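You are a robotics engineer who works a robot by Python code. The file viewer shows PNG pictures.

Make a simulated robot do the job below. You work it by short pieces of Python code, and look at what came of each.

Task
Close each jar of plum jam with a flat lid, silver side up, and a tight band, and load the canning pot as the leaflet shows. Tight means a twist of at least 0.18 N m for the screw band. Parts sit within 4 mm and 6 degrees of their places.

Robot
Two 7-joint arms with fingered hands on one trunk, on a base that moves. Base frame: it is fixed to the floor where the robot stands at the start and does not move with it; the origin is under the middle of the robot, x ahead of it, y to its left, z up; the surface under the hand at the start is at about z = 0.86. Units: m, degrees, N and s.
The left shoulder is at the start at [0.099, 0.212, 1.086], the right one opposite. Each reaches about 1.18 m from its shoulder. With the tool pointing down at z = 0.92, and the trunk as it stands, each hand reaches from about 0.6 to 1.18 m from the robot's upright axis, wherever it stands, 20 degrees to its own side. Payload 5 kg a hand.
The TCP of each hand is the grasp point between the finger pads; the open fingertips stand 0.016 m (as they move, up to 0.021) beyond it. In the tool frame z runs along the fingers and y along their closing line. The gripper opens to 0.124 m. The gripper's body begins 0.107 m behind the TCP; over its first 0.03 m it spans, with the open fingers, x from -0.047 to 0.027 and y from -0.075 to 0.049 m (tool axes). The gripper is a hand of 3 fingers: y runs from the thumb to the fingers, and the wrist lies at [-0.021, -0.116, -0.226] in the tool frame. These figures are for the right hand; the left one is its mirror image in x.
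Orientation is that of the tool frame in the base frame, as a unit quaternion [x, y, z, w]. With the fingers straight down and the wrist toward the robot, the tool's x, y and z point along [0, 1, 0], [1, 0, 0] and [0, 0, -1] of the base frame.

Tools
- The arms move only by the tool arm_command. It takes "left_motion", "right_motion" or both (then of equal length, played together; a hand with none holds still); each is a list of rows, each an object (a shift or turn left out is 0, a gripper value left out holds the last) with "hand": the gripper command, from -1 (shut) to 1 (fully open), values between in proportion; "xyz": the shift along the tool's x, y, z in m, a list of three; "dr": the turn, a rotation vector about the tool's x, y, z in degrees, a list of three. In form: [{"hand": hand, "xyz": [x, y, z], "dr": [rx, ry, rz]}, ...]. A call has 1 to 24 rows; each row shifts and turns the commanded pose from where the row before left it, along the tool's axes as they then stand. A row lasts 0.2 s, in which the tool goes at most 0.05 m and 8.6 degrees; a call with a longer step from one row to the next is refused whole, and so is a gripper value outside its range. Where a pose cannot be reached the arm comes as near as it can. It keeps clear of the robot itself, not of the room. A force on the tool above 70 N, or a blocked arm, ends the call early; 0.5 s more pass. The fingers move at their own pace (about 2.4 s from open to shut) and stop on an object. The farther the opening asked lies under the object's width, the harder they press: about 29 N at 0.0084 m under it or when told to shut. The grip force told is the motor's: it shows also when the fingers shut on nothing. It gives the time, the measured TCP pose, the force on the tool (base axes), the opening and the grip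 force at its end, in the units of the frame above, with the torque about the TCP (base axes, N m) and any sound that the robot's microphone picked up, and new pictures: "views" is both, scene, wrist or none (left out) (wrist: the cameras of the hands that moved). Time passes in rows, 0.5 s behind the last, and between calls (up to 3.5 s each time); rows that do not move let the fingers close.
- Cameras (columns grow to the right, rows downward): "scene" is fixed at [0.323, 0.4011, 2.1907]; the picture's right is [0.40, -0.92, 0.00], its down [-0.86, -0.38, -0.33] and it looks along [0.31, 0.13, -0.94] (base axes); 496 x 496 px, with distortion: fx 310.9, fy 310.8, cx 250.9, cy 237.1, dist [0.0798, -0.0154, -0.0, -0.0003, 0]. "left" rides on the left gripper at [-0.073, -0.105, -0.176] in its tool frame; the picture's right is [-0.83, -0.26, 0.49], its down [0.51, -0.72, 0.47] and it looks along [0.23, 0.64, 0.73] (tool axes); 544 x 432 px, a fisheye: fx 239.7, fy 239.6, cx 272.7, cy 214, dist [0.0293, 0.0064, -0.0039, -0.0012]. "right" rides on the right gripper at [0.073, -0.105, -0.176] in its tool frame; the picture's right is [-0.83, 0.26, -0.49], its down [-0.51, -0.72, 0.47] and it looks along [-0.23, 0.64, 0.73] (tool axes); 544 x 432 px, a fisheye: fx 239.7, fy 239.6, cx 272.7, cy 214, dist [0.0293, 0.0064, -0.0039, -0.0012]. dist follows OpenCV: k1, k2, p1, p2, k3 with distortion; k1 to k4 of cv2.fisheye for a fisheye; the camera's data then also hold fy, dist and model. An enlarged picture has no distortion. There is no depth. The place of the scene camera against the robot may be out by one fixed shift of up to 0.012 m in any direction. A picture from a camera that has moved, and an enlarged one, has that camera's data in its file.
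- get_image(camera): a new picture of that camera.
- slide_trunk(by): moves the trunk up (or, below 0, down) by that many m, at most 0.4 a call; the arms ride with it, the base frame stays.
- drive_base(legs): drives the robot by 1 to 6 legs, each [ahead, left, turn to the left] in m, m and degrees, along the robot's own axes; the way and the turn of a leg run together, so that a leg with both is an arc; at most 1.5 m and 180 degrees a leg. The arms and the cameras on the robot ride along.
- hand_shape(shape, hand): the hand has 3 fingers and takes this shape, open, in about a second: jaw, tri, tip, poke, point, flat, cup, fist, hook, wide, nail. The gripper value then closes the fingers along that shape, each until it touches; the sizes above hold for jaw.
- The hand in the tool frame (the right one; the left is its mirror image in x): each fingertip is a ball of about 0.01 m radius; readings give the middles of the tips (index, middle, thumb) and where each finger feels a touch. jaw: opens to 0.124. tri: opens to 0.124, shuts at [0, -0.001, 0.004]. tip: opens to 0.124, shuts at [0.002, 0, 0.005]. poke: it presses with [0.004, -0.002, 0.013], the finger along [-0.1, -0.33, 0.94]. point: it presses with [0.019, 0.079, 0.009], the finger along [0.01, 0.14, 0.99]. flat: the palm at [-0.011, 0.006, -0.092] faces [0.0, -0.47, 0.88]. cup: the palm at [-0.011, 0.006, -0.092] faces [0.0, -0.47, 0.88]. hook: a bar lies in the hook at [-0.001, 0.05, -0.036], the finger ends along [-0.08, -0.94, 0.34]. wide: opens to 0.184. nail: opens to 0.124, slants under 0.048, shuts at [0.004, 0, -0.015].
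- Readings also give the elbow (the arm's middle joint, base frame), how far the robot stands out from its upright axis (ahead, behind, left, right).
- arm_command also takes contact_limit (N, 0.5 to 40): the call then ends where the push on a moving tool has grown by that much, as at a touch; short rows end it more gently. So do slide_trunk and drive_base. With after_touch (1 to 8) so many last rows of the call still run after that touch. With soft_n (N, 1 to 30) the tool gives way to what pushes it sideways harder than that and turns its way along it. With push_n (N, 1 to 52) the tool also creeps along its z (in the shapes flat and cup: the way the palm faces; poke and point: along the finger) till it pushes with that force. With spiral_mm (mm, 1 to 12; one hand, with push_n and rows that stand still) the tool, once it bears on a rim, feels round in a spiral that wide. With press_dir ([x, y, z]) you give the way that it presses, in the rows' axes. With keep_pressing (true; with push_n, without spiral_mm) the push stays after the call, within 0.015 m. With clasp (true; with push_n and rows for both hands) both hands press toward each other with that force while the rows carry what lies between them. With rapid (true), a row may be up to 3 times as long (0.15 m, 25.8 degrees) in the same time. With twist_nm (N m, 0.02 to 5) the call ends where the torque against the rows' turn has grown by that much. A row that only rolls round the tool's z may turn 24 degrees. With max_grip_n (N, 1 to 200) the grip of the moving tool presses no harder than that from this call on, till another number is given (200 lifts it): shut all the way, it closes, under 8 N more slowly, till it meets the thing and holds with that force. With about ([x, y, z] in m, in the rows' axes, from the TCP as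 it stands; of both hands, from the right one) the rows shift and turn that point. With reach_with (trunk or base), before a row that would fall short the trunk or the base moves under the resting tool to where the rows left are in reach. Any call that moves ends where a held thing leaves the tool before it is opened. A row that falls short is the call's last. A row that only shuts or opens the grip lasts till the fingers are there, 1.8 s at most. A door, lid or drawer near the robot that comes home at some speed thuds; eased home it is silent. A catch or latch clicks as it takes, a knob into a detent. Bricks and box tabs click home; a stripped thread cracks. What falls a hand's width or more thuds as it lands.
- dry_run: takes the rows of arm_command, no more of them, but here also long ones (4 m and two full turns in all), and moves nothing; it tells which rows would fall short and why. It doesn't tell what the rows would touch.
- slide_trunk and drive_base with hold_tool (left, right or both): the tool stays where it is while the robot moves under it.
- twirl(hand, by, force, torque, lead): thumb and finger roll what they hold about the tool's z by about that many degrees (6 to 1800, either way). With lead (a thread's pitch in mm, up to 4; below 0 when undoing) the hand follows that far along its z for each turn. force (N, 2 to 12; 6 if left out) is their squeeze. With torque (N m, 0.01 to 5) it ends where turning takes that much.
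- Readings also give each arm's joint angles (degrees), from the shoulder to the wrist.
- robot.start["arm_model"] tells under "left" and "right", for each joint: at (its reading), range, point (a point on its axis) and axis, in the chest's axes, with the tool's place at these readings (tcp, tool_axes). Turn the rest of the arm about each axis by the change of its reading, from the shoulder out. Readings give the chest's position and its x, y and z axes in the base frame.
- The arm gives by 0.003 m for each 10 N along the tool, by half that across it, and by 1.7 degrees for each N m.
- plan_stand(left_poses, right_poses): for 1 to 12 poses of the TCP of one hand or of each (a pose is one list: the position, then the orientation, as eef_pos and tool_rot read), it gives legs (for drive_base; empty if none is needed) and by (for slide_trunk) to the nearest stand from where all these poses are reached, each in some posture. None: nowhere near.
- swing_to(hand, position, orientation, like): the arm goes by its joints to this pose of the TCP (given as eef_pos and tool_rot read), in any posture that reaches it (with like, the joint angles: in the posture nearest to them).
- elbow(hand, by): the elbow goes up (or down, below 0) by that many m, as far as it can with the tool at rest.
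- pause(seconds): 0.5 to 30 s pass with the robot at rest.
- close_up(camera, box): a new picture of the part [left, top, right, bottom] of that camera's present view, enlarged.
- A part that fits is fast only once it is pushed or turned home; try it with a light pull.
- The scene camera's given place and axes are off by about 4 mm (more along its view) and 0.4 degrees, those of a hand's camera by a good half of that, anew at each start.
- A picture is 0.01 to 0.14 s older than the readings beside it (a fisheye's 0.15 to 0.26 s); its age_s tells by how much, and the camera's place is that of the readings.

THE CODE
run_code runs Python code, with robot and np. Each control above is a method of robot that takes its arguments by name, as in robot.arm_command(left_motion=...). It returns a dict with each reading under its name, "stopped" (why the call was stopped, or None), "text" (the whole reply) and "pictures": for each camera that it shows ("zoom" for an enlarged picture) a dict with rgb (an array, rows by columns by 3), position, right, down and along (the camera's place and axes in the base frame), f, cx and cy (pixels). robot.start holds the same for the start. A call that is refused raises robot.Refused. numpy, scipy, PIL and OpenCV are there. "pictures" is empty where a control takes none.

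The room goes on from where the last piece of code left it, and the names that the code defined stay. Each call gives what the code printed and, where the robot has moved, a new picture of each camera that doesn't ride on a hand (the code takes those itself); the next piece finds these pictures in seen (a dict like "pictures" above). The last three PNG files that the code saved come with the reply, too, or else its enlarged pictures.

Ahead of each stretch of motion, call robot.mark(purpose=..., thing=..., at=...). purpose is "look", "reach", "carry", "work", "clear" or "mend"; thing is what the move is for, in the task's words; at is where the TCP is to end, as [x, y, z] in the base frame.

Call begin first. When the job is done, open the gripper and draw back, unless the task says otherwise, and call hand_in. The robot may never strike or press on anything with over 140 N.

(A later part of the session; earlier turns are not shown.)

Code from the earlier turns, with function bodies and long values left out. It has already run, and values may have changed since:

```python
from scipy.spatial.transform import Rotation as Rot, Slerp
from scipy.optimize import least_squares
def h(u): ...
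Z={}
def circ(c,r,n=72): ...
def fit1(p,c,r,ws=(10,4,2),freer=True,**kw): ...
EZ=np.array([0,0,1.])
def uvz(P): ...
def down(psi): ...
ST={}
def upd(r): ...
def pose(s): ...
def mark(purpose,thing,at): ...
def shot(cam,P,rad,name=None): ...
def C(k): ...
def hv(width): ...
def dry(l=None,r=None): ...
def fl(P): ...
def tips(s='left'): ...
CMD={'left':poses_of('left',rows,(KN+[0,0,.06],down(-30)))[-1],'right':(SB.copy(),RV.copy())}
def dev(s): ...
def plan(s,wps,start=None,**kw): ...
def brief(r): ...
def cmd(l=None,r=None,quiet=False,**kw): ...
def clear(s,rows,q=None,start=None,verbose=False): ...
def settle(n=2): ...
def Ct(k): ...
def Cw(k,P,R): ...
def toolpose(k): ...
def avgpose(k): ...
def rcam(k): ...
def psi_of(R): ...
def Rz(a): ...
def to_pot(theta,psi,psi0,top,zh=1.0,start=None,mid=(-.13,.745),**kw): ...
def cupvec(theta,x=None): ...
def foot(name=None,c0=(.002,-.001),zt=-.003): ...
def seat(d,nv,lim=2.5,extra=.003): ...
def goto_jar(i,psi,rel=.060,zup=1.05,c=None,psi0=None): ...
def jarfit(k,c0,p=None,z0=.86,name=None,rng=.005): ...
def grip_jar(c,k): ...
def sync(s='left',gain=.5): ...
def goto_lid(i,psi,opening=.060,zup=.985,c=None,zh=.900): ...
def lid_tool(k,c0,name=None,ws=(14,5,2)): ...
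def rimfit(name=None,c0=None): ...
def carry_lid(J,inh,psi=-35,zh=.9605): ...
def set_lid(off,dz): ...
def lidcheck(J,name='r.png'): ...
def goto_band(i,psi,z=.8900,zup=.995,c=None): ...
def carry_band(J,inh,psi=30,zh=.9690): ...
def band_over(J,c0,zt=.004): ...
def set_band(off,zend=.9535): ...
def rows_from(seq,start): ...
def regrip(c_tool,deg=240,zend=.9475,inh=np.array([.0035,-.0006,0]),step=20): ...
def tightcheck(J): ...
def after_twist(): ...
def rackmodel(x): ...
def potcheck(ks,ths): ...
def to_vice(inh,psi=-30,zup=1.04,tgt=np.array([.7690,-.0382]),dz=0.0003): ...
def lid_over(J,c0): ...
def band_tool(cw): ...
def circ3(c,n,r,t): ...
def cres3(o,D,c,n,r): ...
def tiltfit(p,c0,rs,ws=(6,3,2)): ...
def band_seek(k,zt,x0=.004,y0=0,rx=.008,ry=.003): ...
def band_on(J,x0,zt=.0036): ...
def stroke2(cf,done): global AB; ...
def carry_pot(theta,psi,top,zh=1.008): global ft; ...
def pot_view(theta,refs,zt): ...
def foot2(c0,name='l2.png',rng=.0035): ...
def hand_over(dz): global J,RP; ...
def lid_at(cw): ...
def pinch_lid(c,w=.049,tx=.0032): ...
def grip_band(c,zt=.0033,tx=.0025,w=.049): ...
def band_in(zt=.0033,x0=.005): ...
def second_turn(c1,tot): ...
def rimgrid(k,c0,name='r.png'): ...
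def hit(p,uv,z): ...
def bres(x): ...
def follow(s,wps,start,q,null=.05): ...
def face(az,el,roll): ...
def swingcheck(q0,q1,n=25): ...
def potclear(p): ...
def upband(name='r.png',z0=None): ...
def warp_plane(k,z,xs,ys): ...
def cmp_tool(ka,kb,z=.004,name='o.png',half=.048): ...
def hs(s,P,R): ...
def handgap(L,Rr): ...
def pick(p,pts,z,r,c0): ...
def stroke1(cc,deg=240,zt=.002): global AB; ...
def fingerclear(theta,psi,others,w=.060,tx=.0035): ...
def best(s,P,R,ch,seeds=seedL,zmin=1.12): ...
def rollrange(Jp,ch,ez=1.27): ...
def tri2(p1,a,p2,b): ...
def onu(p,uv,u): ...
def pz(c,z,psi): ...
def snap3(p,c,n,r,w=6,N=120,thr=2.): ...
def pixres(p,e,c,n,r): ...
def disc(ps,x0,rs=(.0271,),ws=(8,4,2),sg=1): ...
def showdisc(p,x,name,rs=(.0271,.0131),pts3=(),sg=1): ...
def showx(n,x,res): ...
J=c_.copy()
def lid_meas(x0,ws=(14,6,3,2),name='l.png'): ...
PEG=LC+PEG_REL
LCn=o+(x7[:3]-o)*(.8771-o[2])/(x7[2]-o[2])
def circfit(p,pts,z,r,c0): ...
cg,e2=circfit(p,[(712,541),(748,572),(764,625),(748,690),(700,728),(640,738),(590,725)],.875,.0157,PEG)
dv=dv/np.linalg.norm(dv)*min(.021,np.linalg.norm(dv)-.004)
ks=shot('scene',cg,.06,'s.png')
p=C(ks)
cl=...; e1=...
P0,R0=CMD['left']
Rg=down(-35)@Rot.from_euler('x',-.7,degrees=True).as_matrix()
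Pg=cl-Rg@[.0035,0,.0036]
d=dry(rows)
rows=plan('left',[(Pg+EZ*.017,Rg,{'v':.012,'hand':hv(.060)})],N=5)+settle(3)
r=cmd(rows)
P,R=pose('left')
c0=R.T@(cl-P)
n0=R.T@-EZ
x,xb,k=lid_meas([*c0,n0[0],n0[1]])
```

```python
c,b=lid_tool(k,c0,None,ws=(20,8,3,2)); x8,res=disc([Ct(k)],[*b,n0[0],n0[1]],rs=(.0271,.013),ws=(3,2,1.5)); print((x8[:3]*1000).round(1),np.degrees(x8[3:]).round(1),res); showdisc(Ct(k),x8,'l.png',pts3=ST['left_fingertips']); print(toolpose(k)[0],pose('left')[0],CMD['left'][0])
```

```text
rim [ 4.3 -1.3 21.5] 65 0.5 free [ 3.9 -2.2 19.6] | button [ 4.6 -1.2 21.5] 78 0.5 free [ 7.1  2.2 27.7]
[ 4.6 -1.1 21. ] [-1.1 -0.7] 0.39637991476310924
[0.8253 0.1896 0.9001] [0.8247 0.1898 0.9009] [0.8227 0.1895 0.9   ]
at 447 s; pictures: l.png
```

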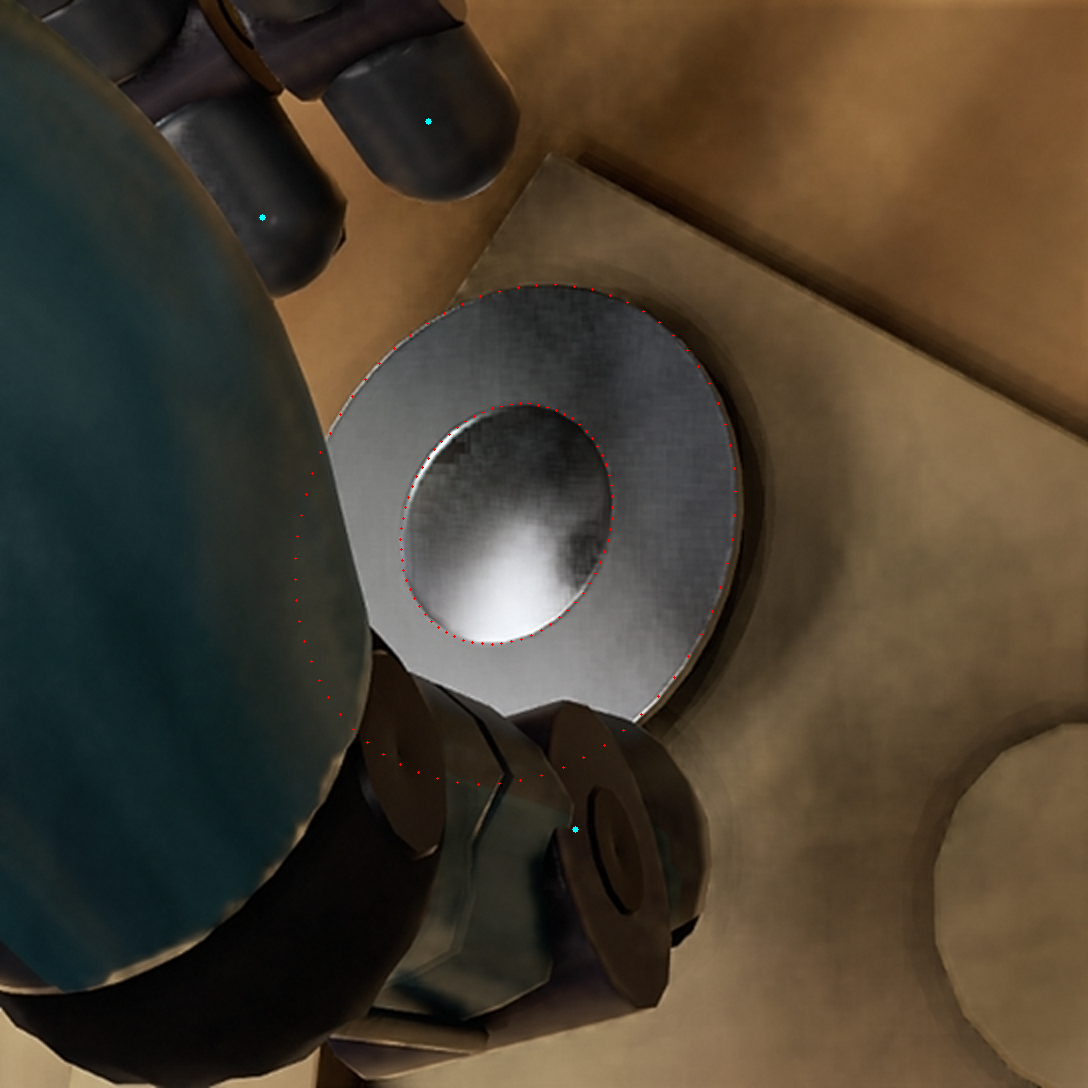

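```python
sync('left',.3); P0,R0=CMD['left']; d=np.array([.0045,-.0012,.0211])-[.0035,0,.0039]
rows=plan('left',[(P0+R0@[d[0],d[1],d[2]*.3],R0,{'r':.003,'v':.006}),(P0+R0@d,R0,{'v':.005})]); r=cmd(rows+settle(),contact_limit=2)
def lid_now(z0=.004,c=(.0035,0),name='l.png'):
    k=shot('left',pose('left')[0]+pose('left')[1]@[0,0,z0],.055); p=Ct(k); b,_,eb,rb=fit1(p,[*c,z0],.013,ws=(16,6,3),freer=False,n=120); n0=pose('left')[1].T@-EZ
    x,res=disc([p],[*b,n0[0],n0[1]],rs=(.0271,.013),ws=(4,3,2,1.5)); print('button',(b*1000).round(1),'disc',(x[:3]*1000).round(1),np.degrees(x[3:]).round(1),round(res,2)); showdisc(p,x,name,pts3=ST['left_fingertips']); return x,k
x,k=lid_now(); print(toolpose(k)[0][2],pose('left')[0][2],CMD['left'][0][2])
```

```text
dev left [ 0.5  0.8 -0.5] [-0.05  0.15  0.11]
t 448.7 stopped: None
  l uvz [-0.1641  0.8289  0.8826] psi -34.9 F [-0.1, 0.6, 0.4] T [-0.04, 0.02, 0.04] w 0.0594 g 0.1 q [ 127   10 -117   94   57  -49   79] elb [0.32 0.71 1.29]
  r uvz [-0.028   0.6879  0.8976] psi -31.9 F [0.8, -0.2, 1.5] T [-0.06, 0.1, -0.01] w 0.0492 g 28.9 q [ 65  66 -80 131 135  38   4] elb [-0.5   0.23  1.05]
   left_mean force : [-0.07, -0.15, -0.46]
   right_mean force : [1.06, 0.02, 0.75]
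   right_touch : [[0.0072, 0.0287, 0.0033], [-0.0159, 0.0284, 0.0061], [-0.0014, -0.0305, 0.0026]]
   left joints allow a turn about the tool's z of : [30.0, -140.0]
button [3.9 1.4 4. ] disc [3.7 1.  3.5] [-0.5 -0.1] 0.3
0.8805202723159054 0.8826 0.8830590899588714
at 449 s; pictures: scene, l.png
```

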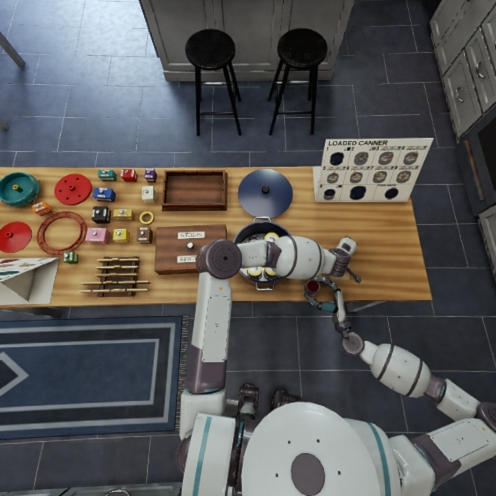

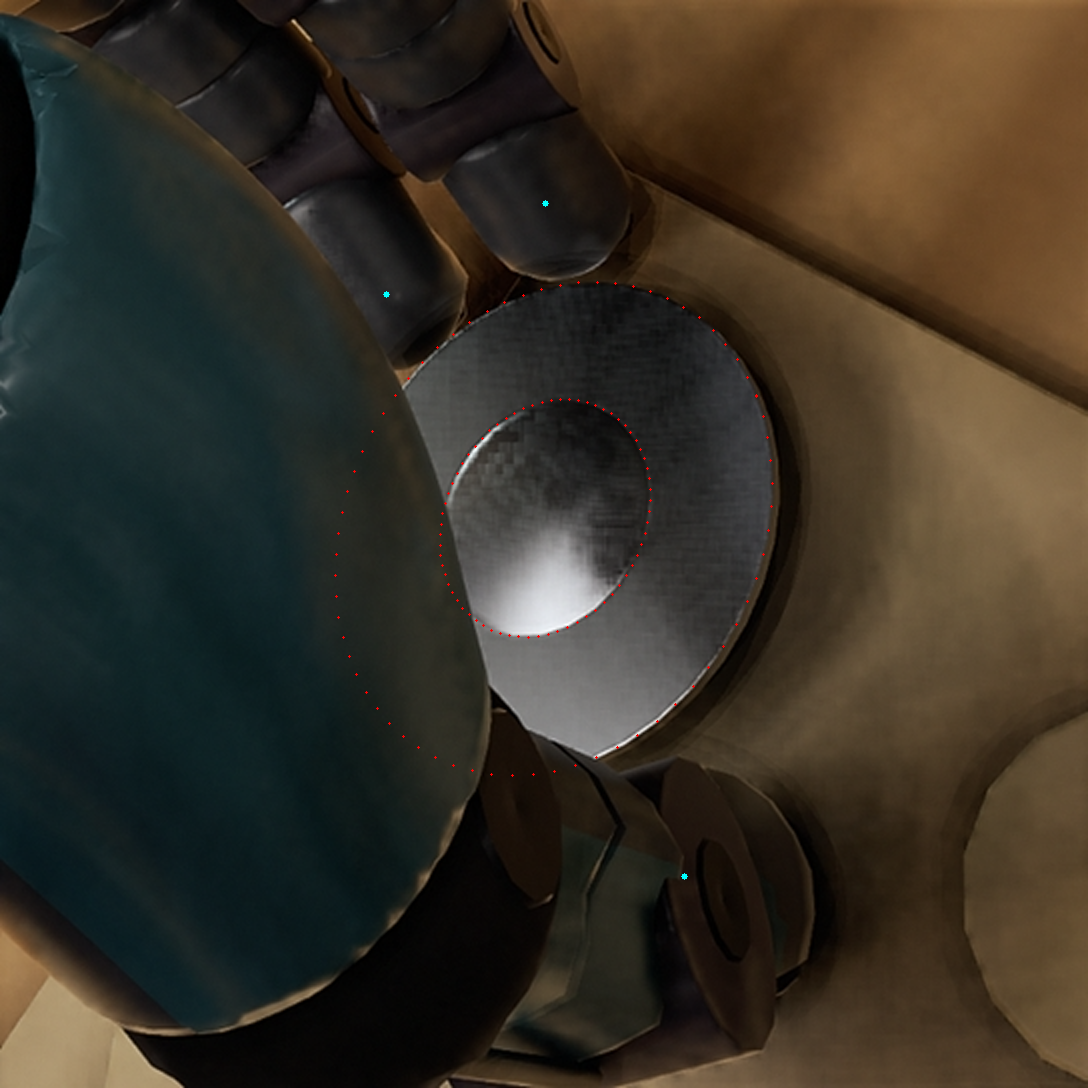

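```python
r=cmd([{'hand':hv(.0487)}]+settle(1)); print(ST['left_fingertips']); x,k=lid_now()
```

```text
dev left [ 0.5  0.8 -0.2] [-0.05  0.15  0.11]
t 450.2 stopped: None
  l uvz [-0.1641  0.8289  0.8829] psi -34.9 F [0.4, 0.8, 1.0] T [0.02, 0.01, 0.0] w 0.0467 g 1.3 q [ 127   10 -117   94   57  -49   79] elb [0.32 0.71 1.29]
  r uvz [-0.0279  0.6878  0.8976] psi -31.9 F [-0.3, -0.2, 1.0] T [-0.04, 0.05, -0.02] w 0.0492 g 28.8 q [ 65  66 -80 131 135  38   4] elb [-0.5   0.23  1.05]
   left_mean force : [-0.07, -0.15, 0.3]
   left_touch : [[-0.005, 0.0248, 0.0053], [0.0117, 0.0263, 0.005], [0.0, -0.0252, 0.0038]]
   right_mean force : [1.01, 0.09, 1.46]
   right_touch : [[0.0077, 0.0283, 0.0032], [-0.0153, 0.0292, 0.0062], [-0.0004, -0.0303, 0.0018]]
   left joints allow a turn about the tool's z of : [30.0, -140.0]
[[-0.0085, 0.0322, 0.0052], [0.0162, 0.0338, 0.0051], [0.0004, -0.0344, 0.0041]]
button [4.9 0.6 4. ] disc [4.7 0.2 3.4] [0.5 0. ] 0.25
at 450 s; pictures: scene, l.png
```

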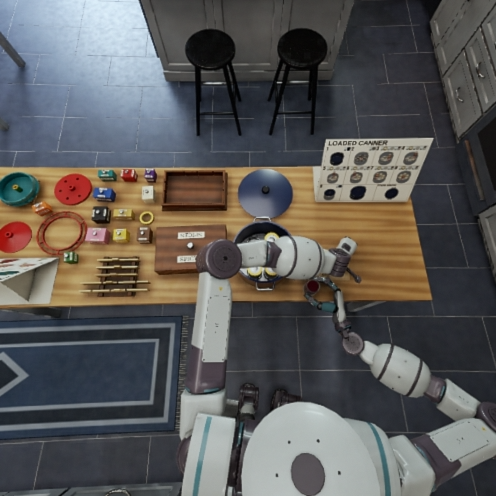

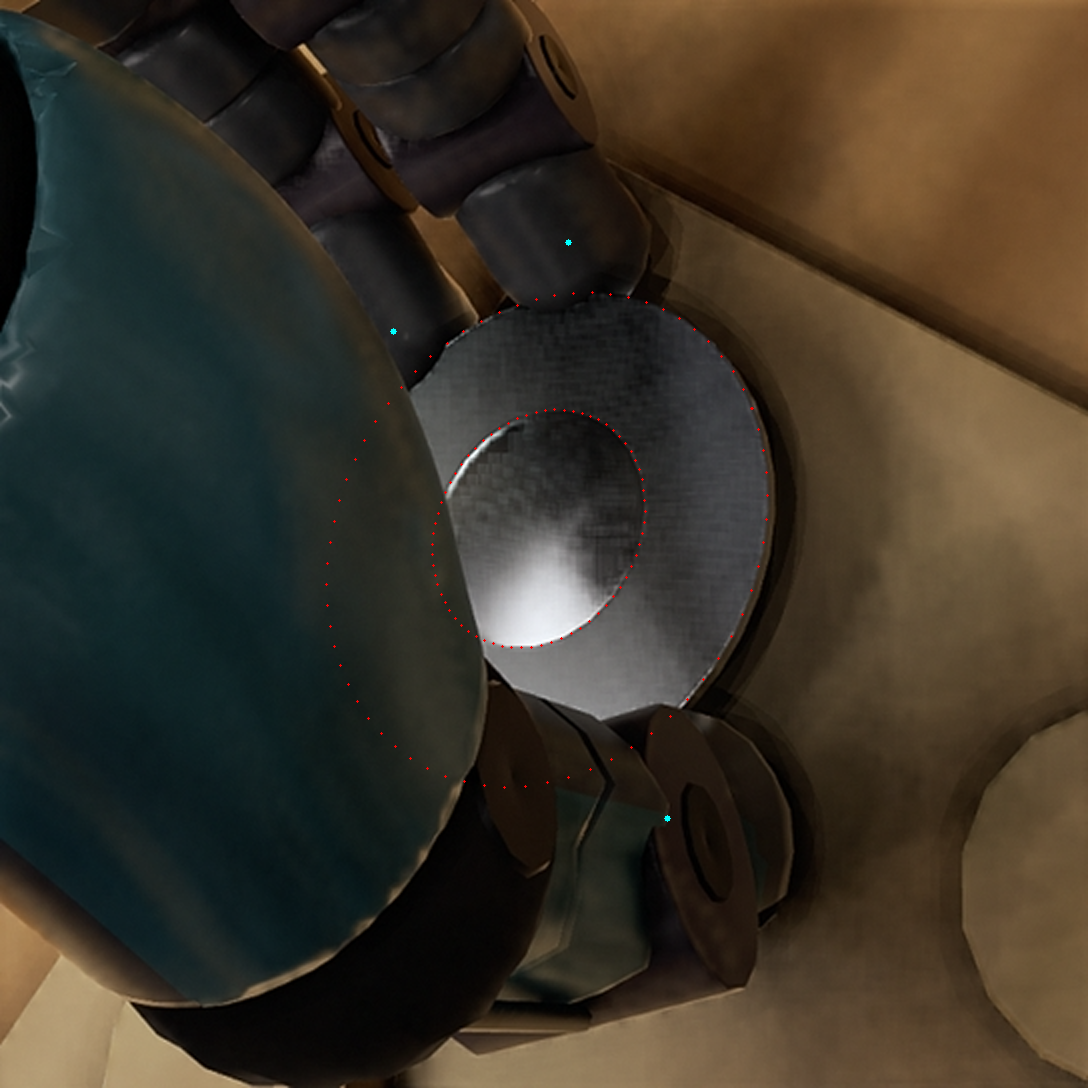

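```python
kr=shot('right',[*J,.925],.06); RP=avgpose(kr); sync('right',.7); out=rimgrid(kr,J); print(out,J)
ks=shot('scene',[*J,.92],.06); cs_,s_=jarfit(ks,J,name='s.png'); print('scene',cs_)
```

```text
rim by right [0.6373 0.26  ] 1.5
[0.6373 0.26  ] [0.6377 0.2576]
scene [0.6378 0.2588]
at 450 s; pictures: r.png, s.png
```

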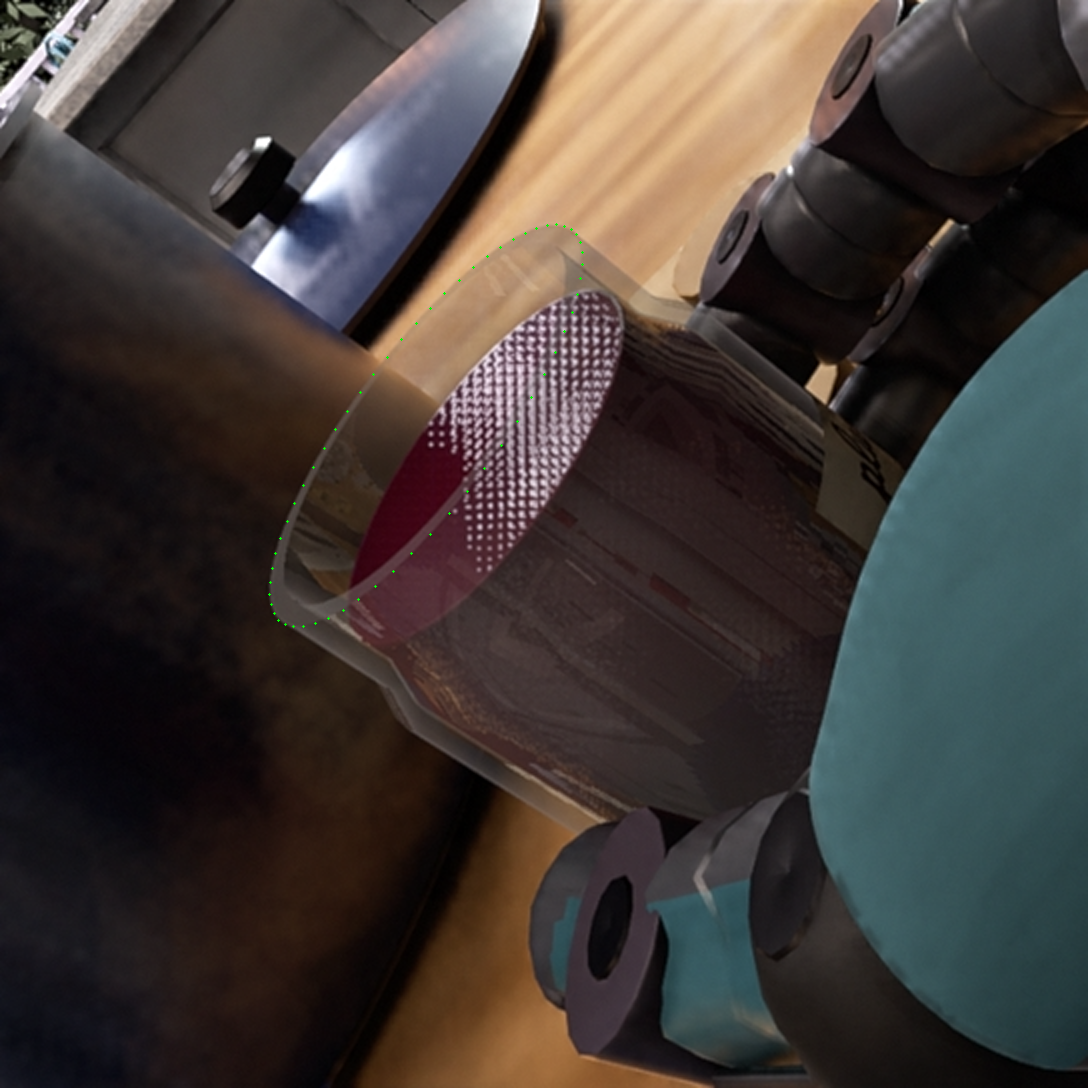

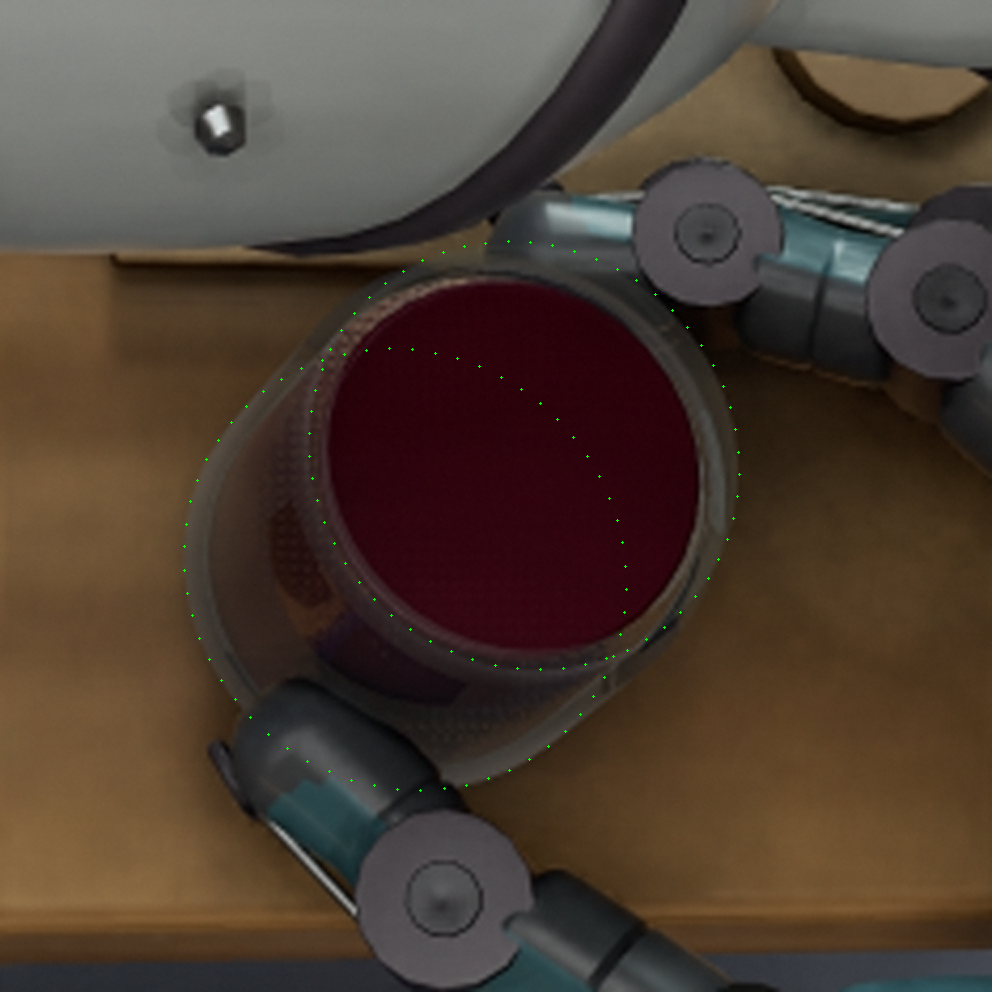

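```python
J=np.array([.6376,.2592]); print('jar in right tool',(RP[1].T@(np.r_[J,RP[0][2]]-RP[0])*1000).round(1),ST['right_fingertips'])
sync('left',.4); P0,R0=CMD['left']; Rh=Rz(-25-psi_of(R0))@R0; Ph=np.r_[J,.9560]-Rh@x[:3]
rows=plan('left',[(P0+[0,0,.012],R0,{'v':.008}),(np.r_[P0[:2],.985],R0,{'r':.05,'v':.035}),(Ph+[0,0,.028],Rh,{'r':.025}),(Ph,Rh,{'v':.02})],acc=.35)+settle()
clear('left',rows); handgap(rows,[{}]*len(rows)); d=dry(rows); assert 'short' not in d['text']
mark('carry','last flat lid',Ph); r=cmd(rows); x,k=lid_now(c=x[:2],name='l2.png'); cw=lid_over(J,x[:2])
```

```text
jar in right tool [ 0.3 -1.3  1.2] [[0.008, 0.0351, 0.0049], [-0.0159, 0.0356, 0.0055], [-0.0003, -0.0365, 0.0027]]
13 rows: pot clearance 0.091, joint margin 17, err 0.000, end q [ 123   27 -102  127   50  -79   92] elb [0.46 0.7  1.26]
[(45, -9), (48, -9), (54, -9), (62, -9), (61, -9), (41, -9), (34, -9), (43, -9), (37, -9), (23, -9), (12, -9), (12, -9), (12, -9)]
13 rows; ['every row is in reach']
 dev left [ 0.8 -2.1 -1.9] [ 0.04  0.15 -0.03]
t 453.1 stopped: None
  l uvz [-0.0295  0.6834  0.9575] psi -25.0 F [0.9, -0.5, -0.4] T [0.02, 0.0, 0.0] w 0.0484 g 0.9 q [ 137   22 -116  127   53  -67  102] elb [0.43 0.68 1.37]
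  r uvz [-0.0279  0.6877  0.8973] psi -31.8 F [0.5, 0.5, 0.6] T [-0.05, 0.02, 0.02] w 0.049 g 29.1 q [ 64  66 -80 130 134  38   5] elb [-0.5   0.23  1.06]
   left_mean force : [-0.08, 0.29, 0.1]
   left_touch : [[-0.0065, 0.025, 0.0047], [0.012, 0.0264, 0.0052], [-0.0007, -0.0269, 0.0045]]
   right_mean force : [0.54, 0.27, 0.9]
   right_touch : [[0.0087, 0.029, 0.0027], [-0.0159, 0.0288, 0.006], [-0.0005, -0.0297, 0.0022]]
   left joints allow a turn about the tool's z of : [50.0, -90.0]
button [ 4.8 -0.5  4. ] disc [ 4.6 -1.   3.6] [ 1.3 -2.7] 0.42
rim [ 4.8 -0.3  4.6] 55 0.41 free [5.  0.1 5.3] | button [ 5.1 -0.   4.6] 89 0.4 free [6.7 2.2 9.1]
lid by left [0.6352 0.2588 0.9529]
lid by right [0.6324 0.2559 0.9555] 60 0.65
offset: same picture [5.  1.9] right [-1.  -3.9] pose [2.4 0.4]
at 453 s; pictures: scene, l2.png, r.png, l.png
```

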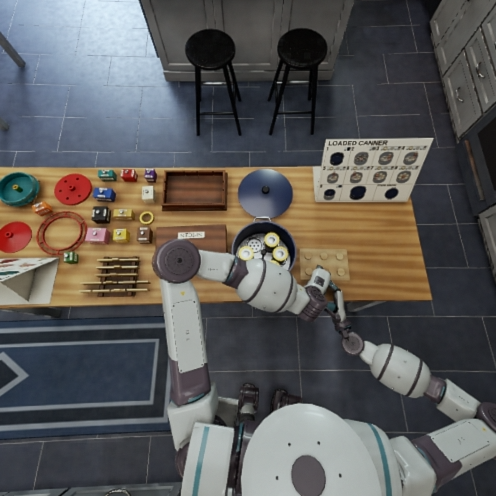

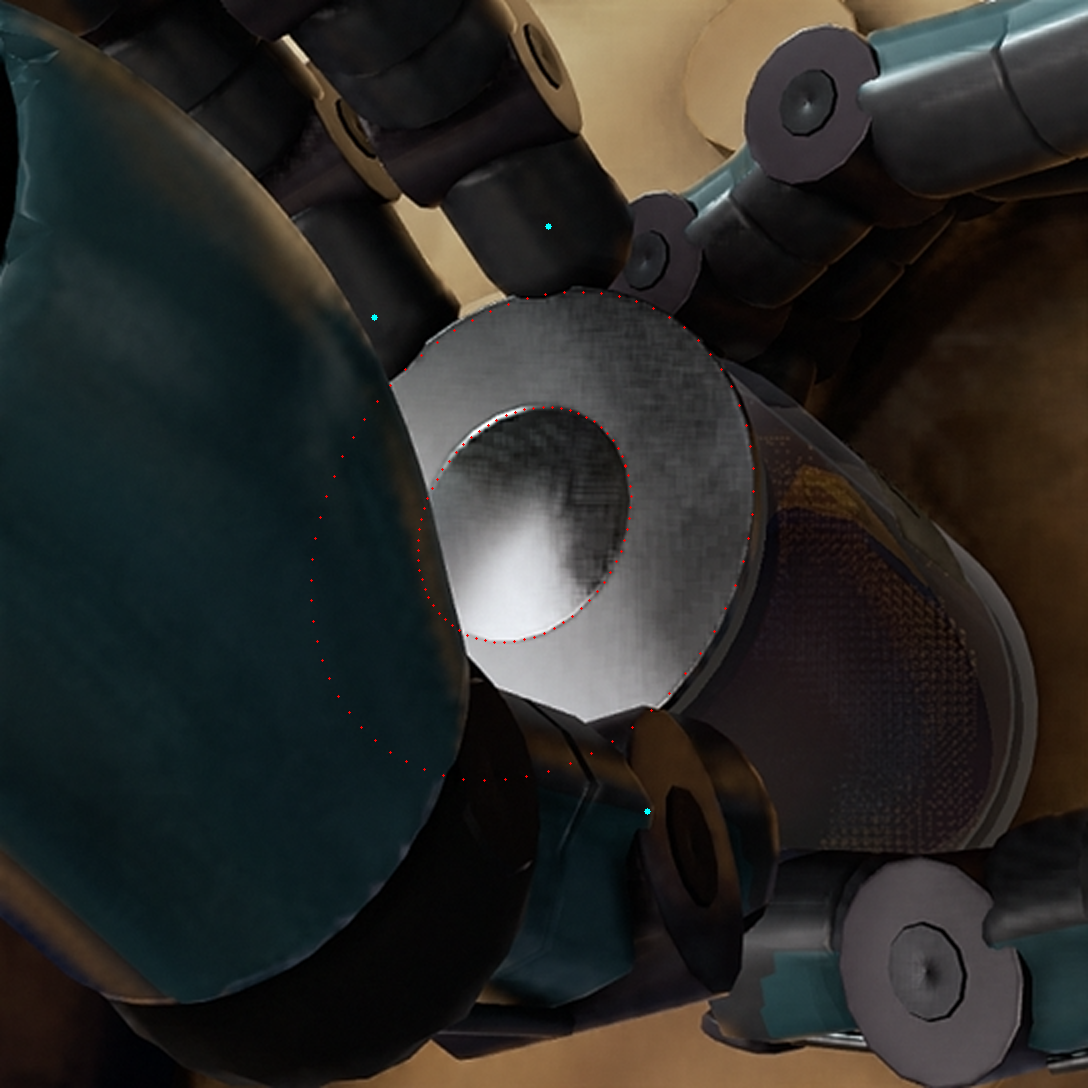

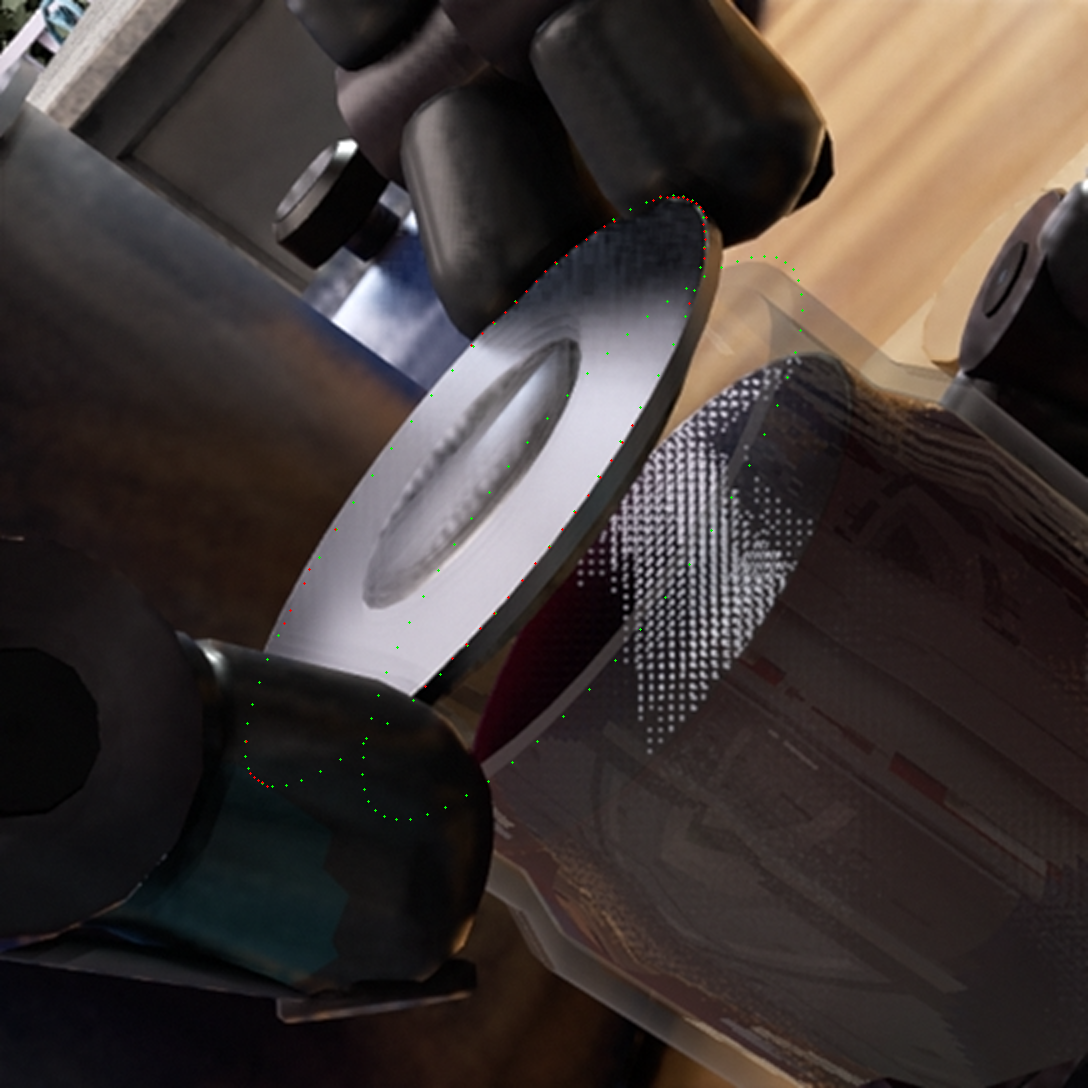

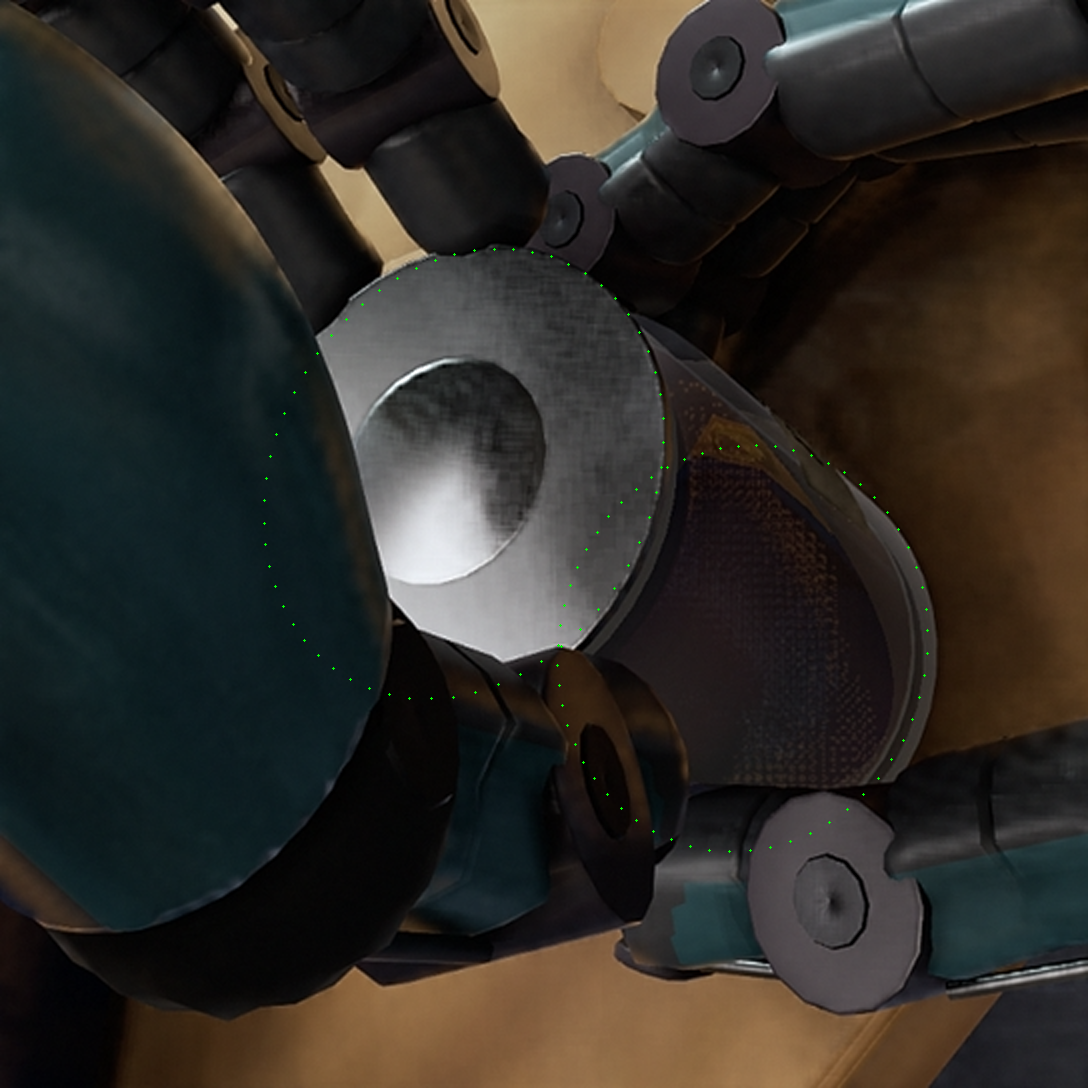

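```python
kl=[x_ for x_ in Z if x_.startswith('l_')][-1]; kr=[x_ for x_ in Z if x_.startswith('r_')][-1]; P,R=avgpose(kl); pl=Cw(kl,P,R); pr=rcam(kr)
footpts=np.array([(893,516),(918,556),(933,600),(938,650),(932,700),(917,745),(900,773)])/2; rimpts=np.array([(676,420),(678,460),(673,505),(660,550),(640,590),(612,625)])/2
def up(x,z): return [x[0],x[1],z]
sj=least_squares(lambda x:np.r_[pixres(pl,footpts,up(x,.861),[0,0,1],.0295)],J,x_scale=1e-3); print('left: foot',sj.x,sj.fun.round(1))
sj2=least_squares(lambda x:np.r_[pixres(pl,footpts,up(x,.861),[0,0,1],.0295),pixres(pl,rimpts,up(x,.9445),[0,0,1],.027)],J,x_scale=1e-3); print('left: foot+rim',sj2.x,sj2.fun.round(1))
jr=rimgrid(kr,J,name='r2.png')
rp=np.array([(722,268),(750,261),(775,265),(792,280),(560,706),(600,668),(500,765)])/2
sr=least_squares(lambda x:pixres(pr,rp,up(x,.9445),[0,0,1],.027),J,x_scale=1e-3); print('right: rim',sr.x,sr.fun.round(1))
xl,res=disc([pr],[.6330,.2565,.9552,0,0],rs=(.0271,.013),ws=(8,3,2)); print('right: lid',xl[:3],np.degrees(xl[3:]),res); showdisc(pr,xl,'r.png',pts3=list(circ(np.r_[sr.x,.9445],.027,24)))
print('left: lid',P+R@x[:3],'cam',pl['position'],pr['position'])
```

```text
left: foot [0.6382 0.2599] [-0.1  0.   0.1  0.1  0.  -0.3  0.2]
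left: foot+rim [0.6377 0.2598] [-0.2  0.3  0.7  1.   1.2  1.1  1.7 -0.2 -0.6 -1.1 -1.6 -1.4  0.1]
rim by right [0.6408 0.2554] 1.37
right: rim [0.6381 0.2605] [ 1.   1.2  0.6 -1.8  1.7 -0.1  0.2]
right: lid [0.6335 0.257  0.9553] [ 0.4024 -1.0741] 0.5883254120690438
left: lid [0.6344 0.2584 0.954 ] cam [0.5267 0.1815 1.136 ] [0.5141 0.1164 1.0038]
at 453 s; pictures: r2.png, r.png
```

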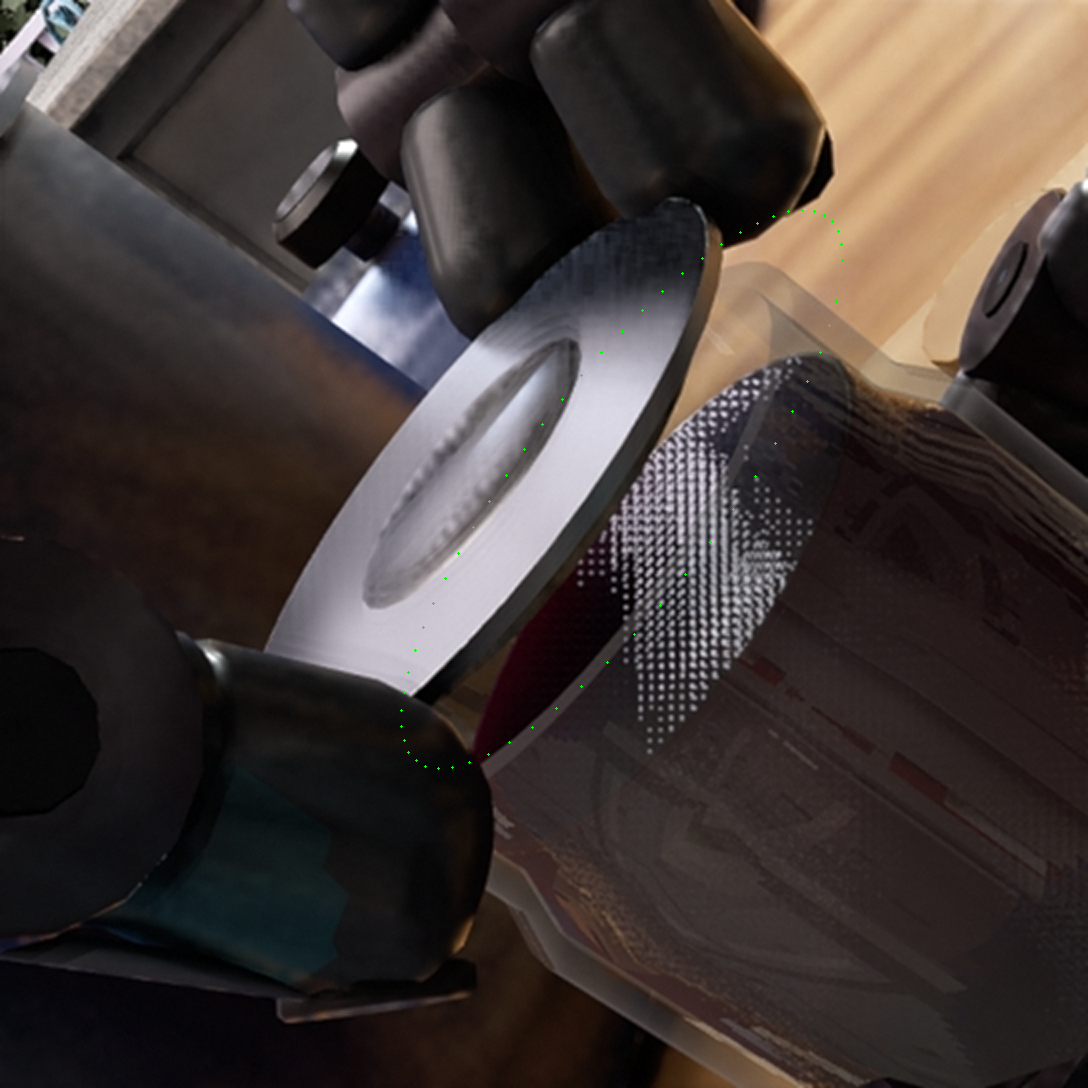

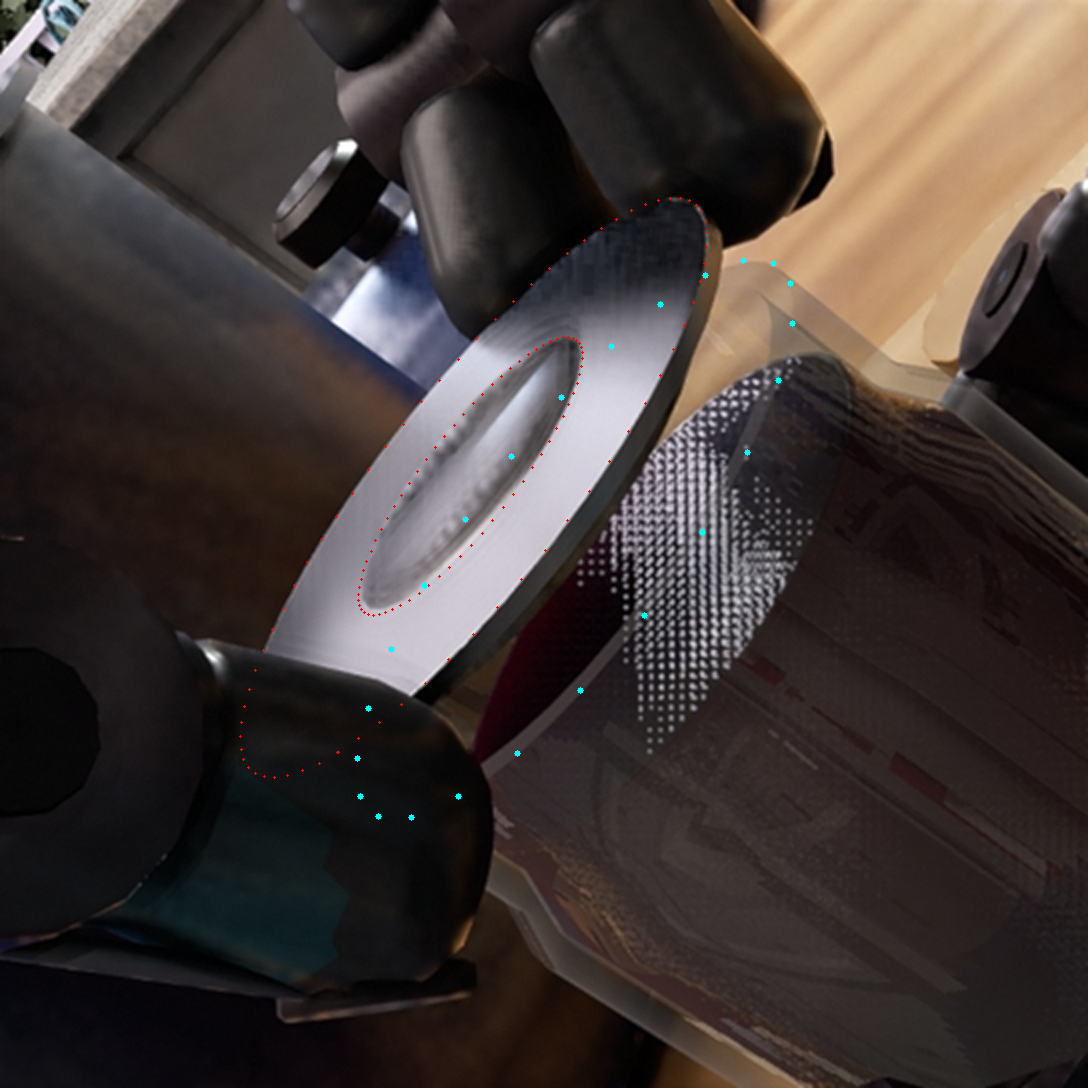

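```python
J=np.array([.6380,.2602]); mark('carry','last flat lid',[*J,.950]); r=set_lid([.0036,.0019],-.0082)
kr=shot('right',[*J,.942],.042); pr=rcam(kr); xl,res=disc([pr],[*J,.9465,0,0],rs=(.0271,.013),ws=(10,4,2)); print('right: lid',xl[:3],np.degrees(xl[3:]),res); showdisc(pr,np.r_[J,.9463,0,0],'r.png'); x,k=lid_now(c=x[:2])
```

```text
dev left [-0.4 -0.8 -1.7] [ 0.25  0.07 -0.03]
t 454.7 stopped: None
  l uvz [-0.0304  0.6888  0.9495] psi -25.0 F [-1.3, 0.1, 1.2] T [-0.01, 0.05, -0.01] w 0.0485 g 0.6 q [ 136   22 -117  126   52  -66  102] elb [0.43 0.68 1.36]
  r uvz [-0.0279  0.6877  0.8974] psi -31.8 F [-0.1, -0.8, 0.1] T [-0.03, -0.01, -0.01] w 0.049 g 28.8 q [ 64  66 -80 130 134  38   5] elb [-0.5   0.23  1.06]
   left_touch : [[-0.0051, 0.0243, 0.0051], [0.0115, 0.0254, 0.0053], [0.0008, -0.027, 0.004]]
   right_touch : [[0.008, 0.0289, 0.003], [-0.0163, 0.0299, 0.0055], [0.0004, -0.0303, 0.0017]]
   left joints allow a turn about the tool's z of : [50.0, -90.0]
right: lid [0.6398 0.2613 0.9465] [ 0.2642 -1.6081] 0.4068700000477963
button [ 4.7 -0.9  4. ] disc [ 4.8 -0.9  4.3] [ 0.6 -1.2] 0.49
at 455 s; pictures: scene, r.png, l.png
```

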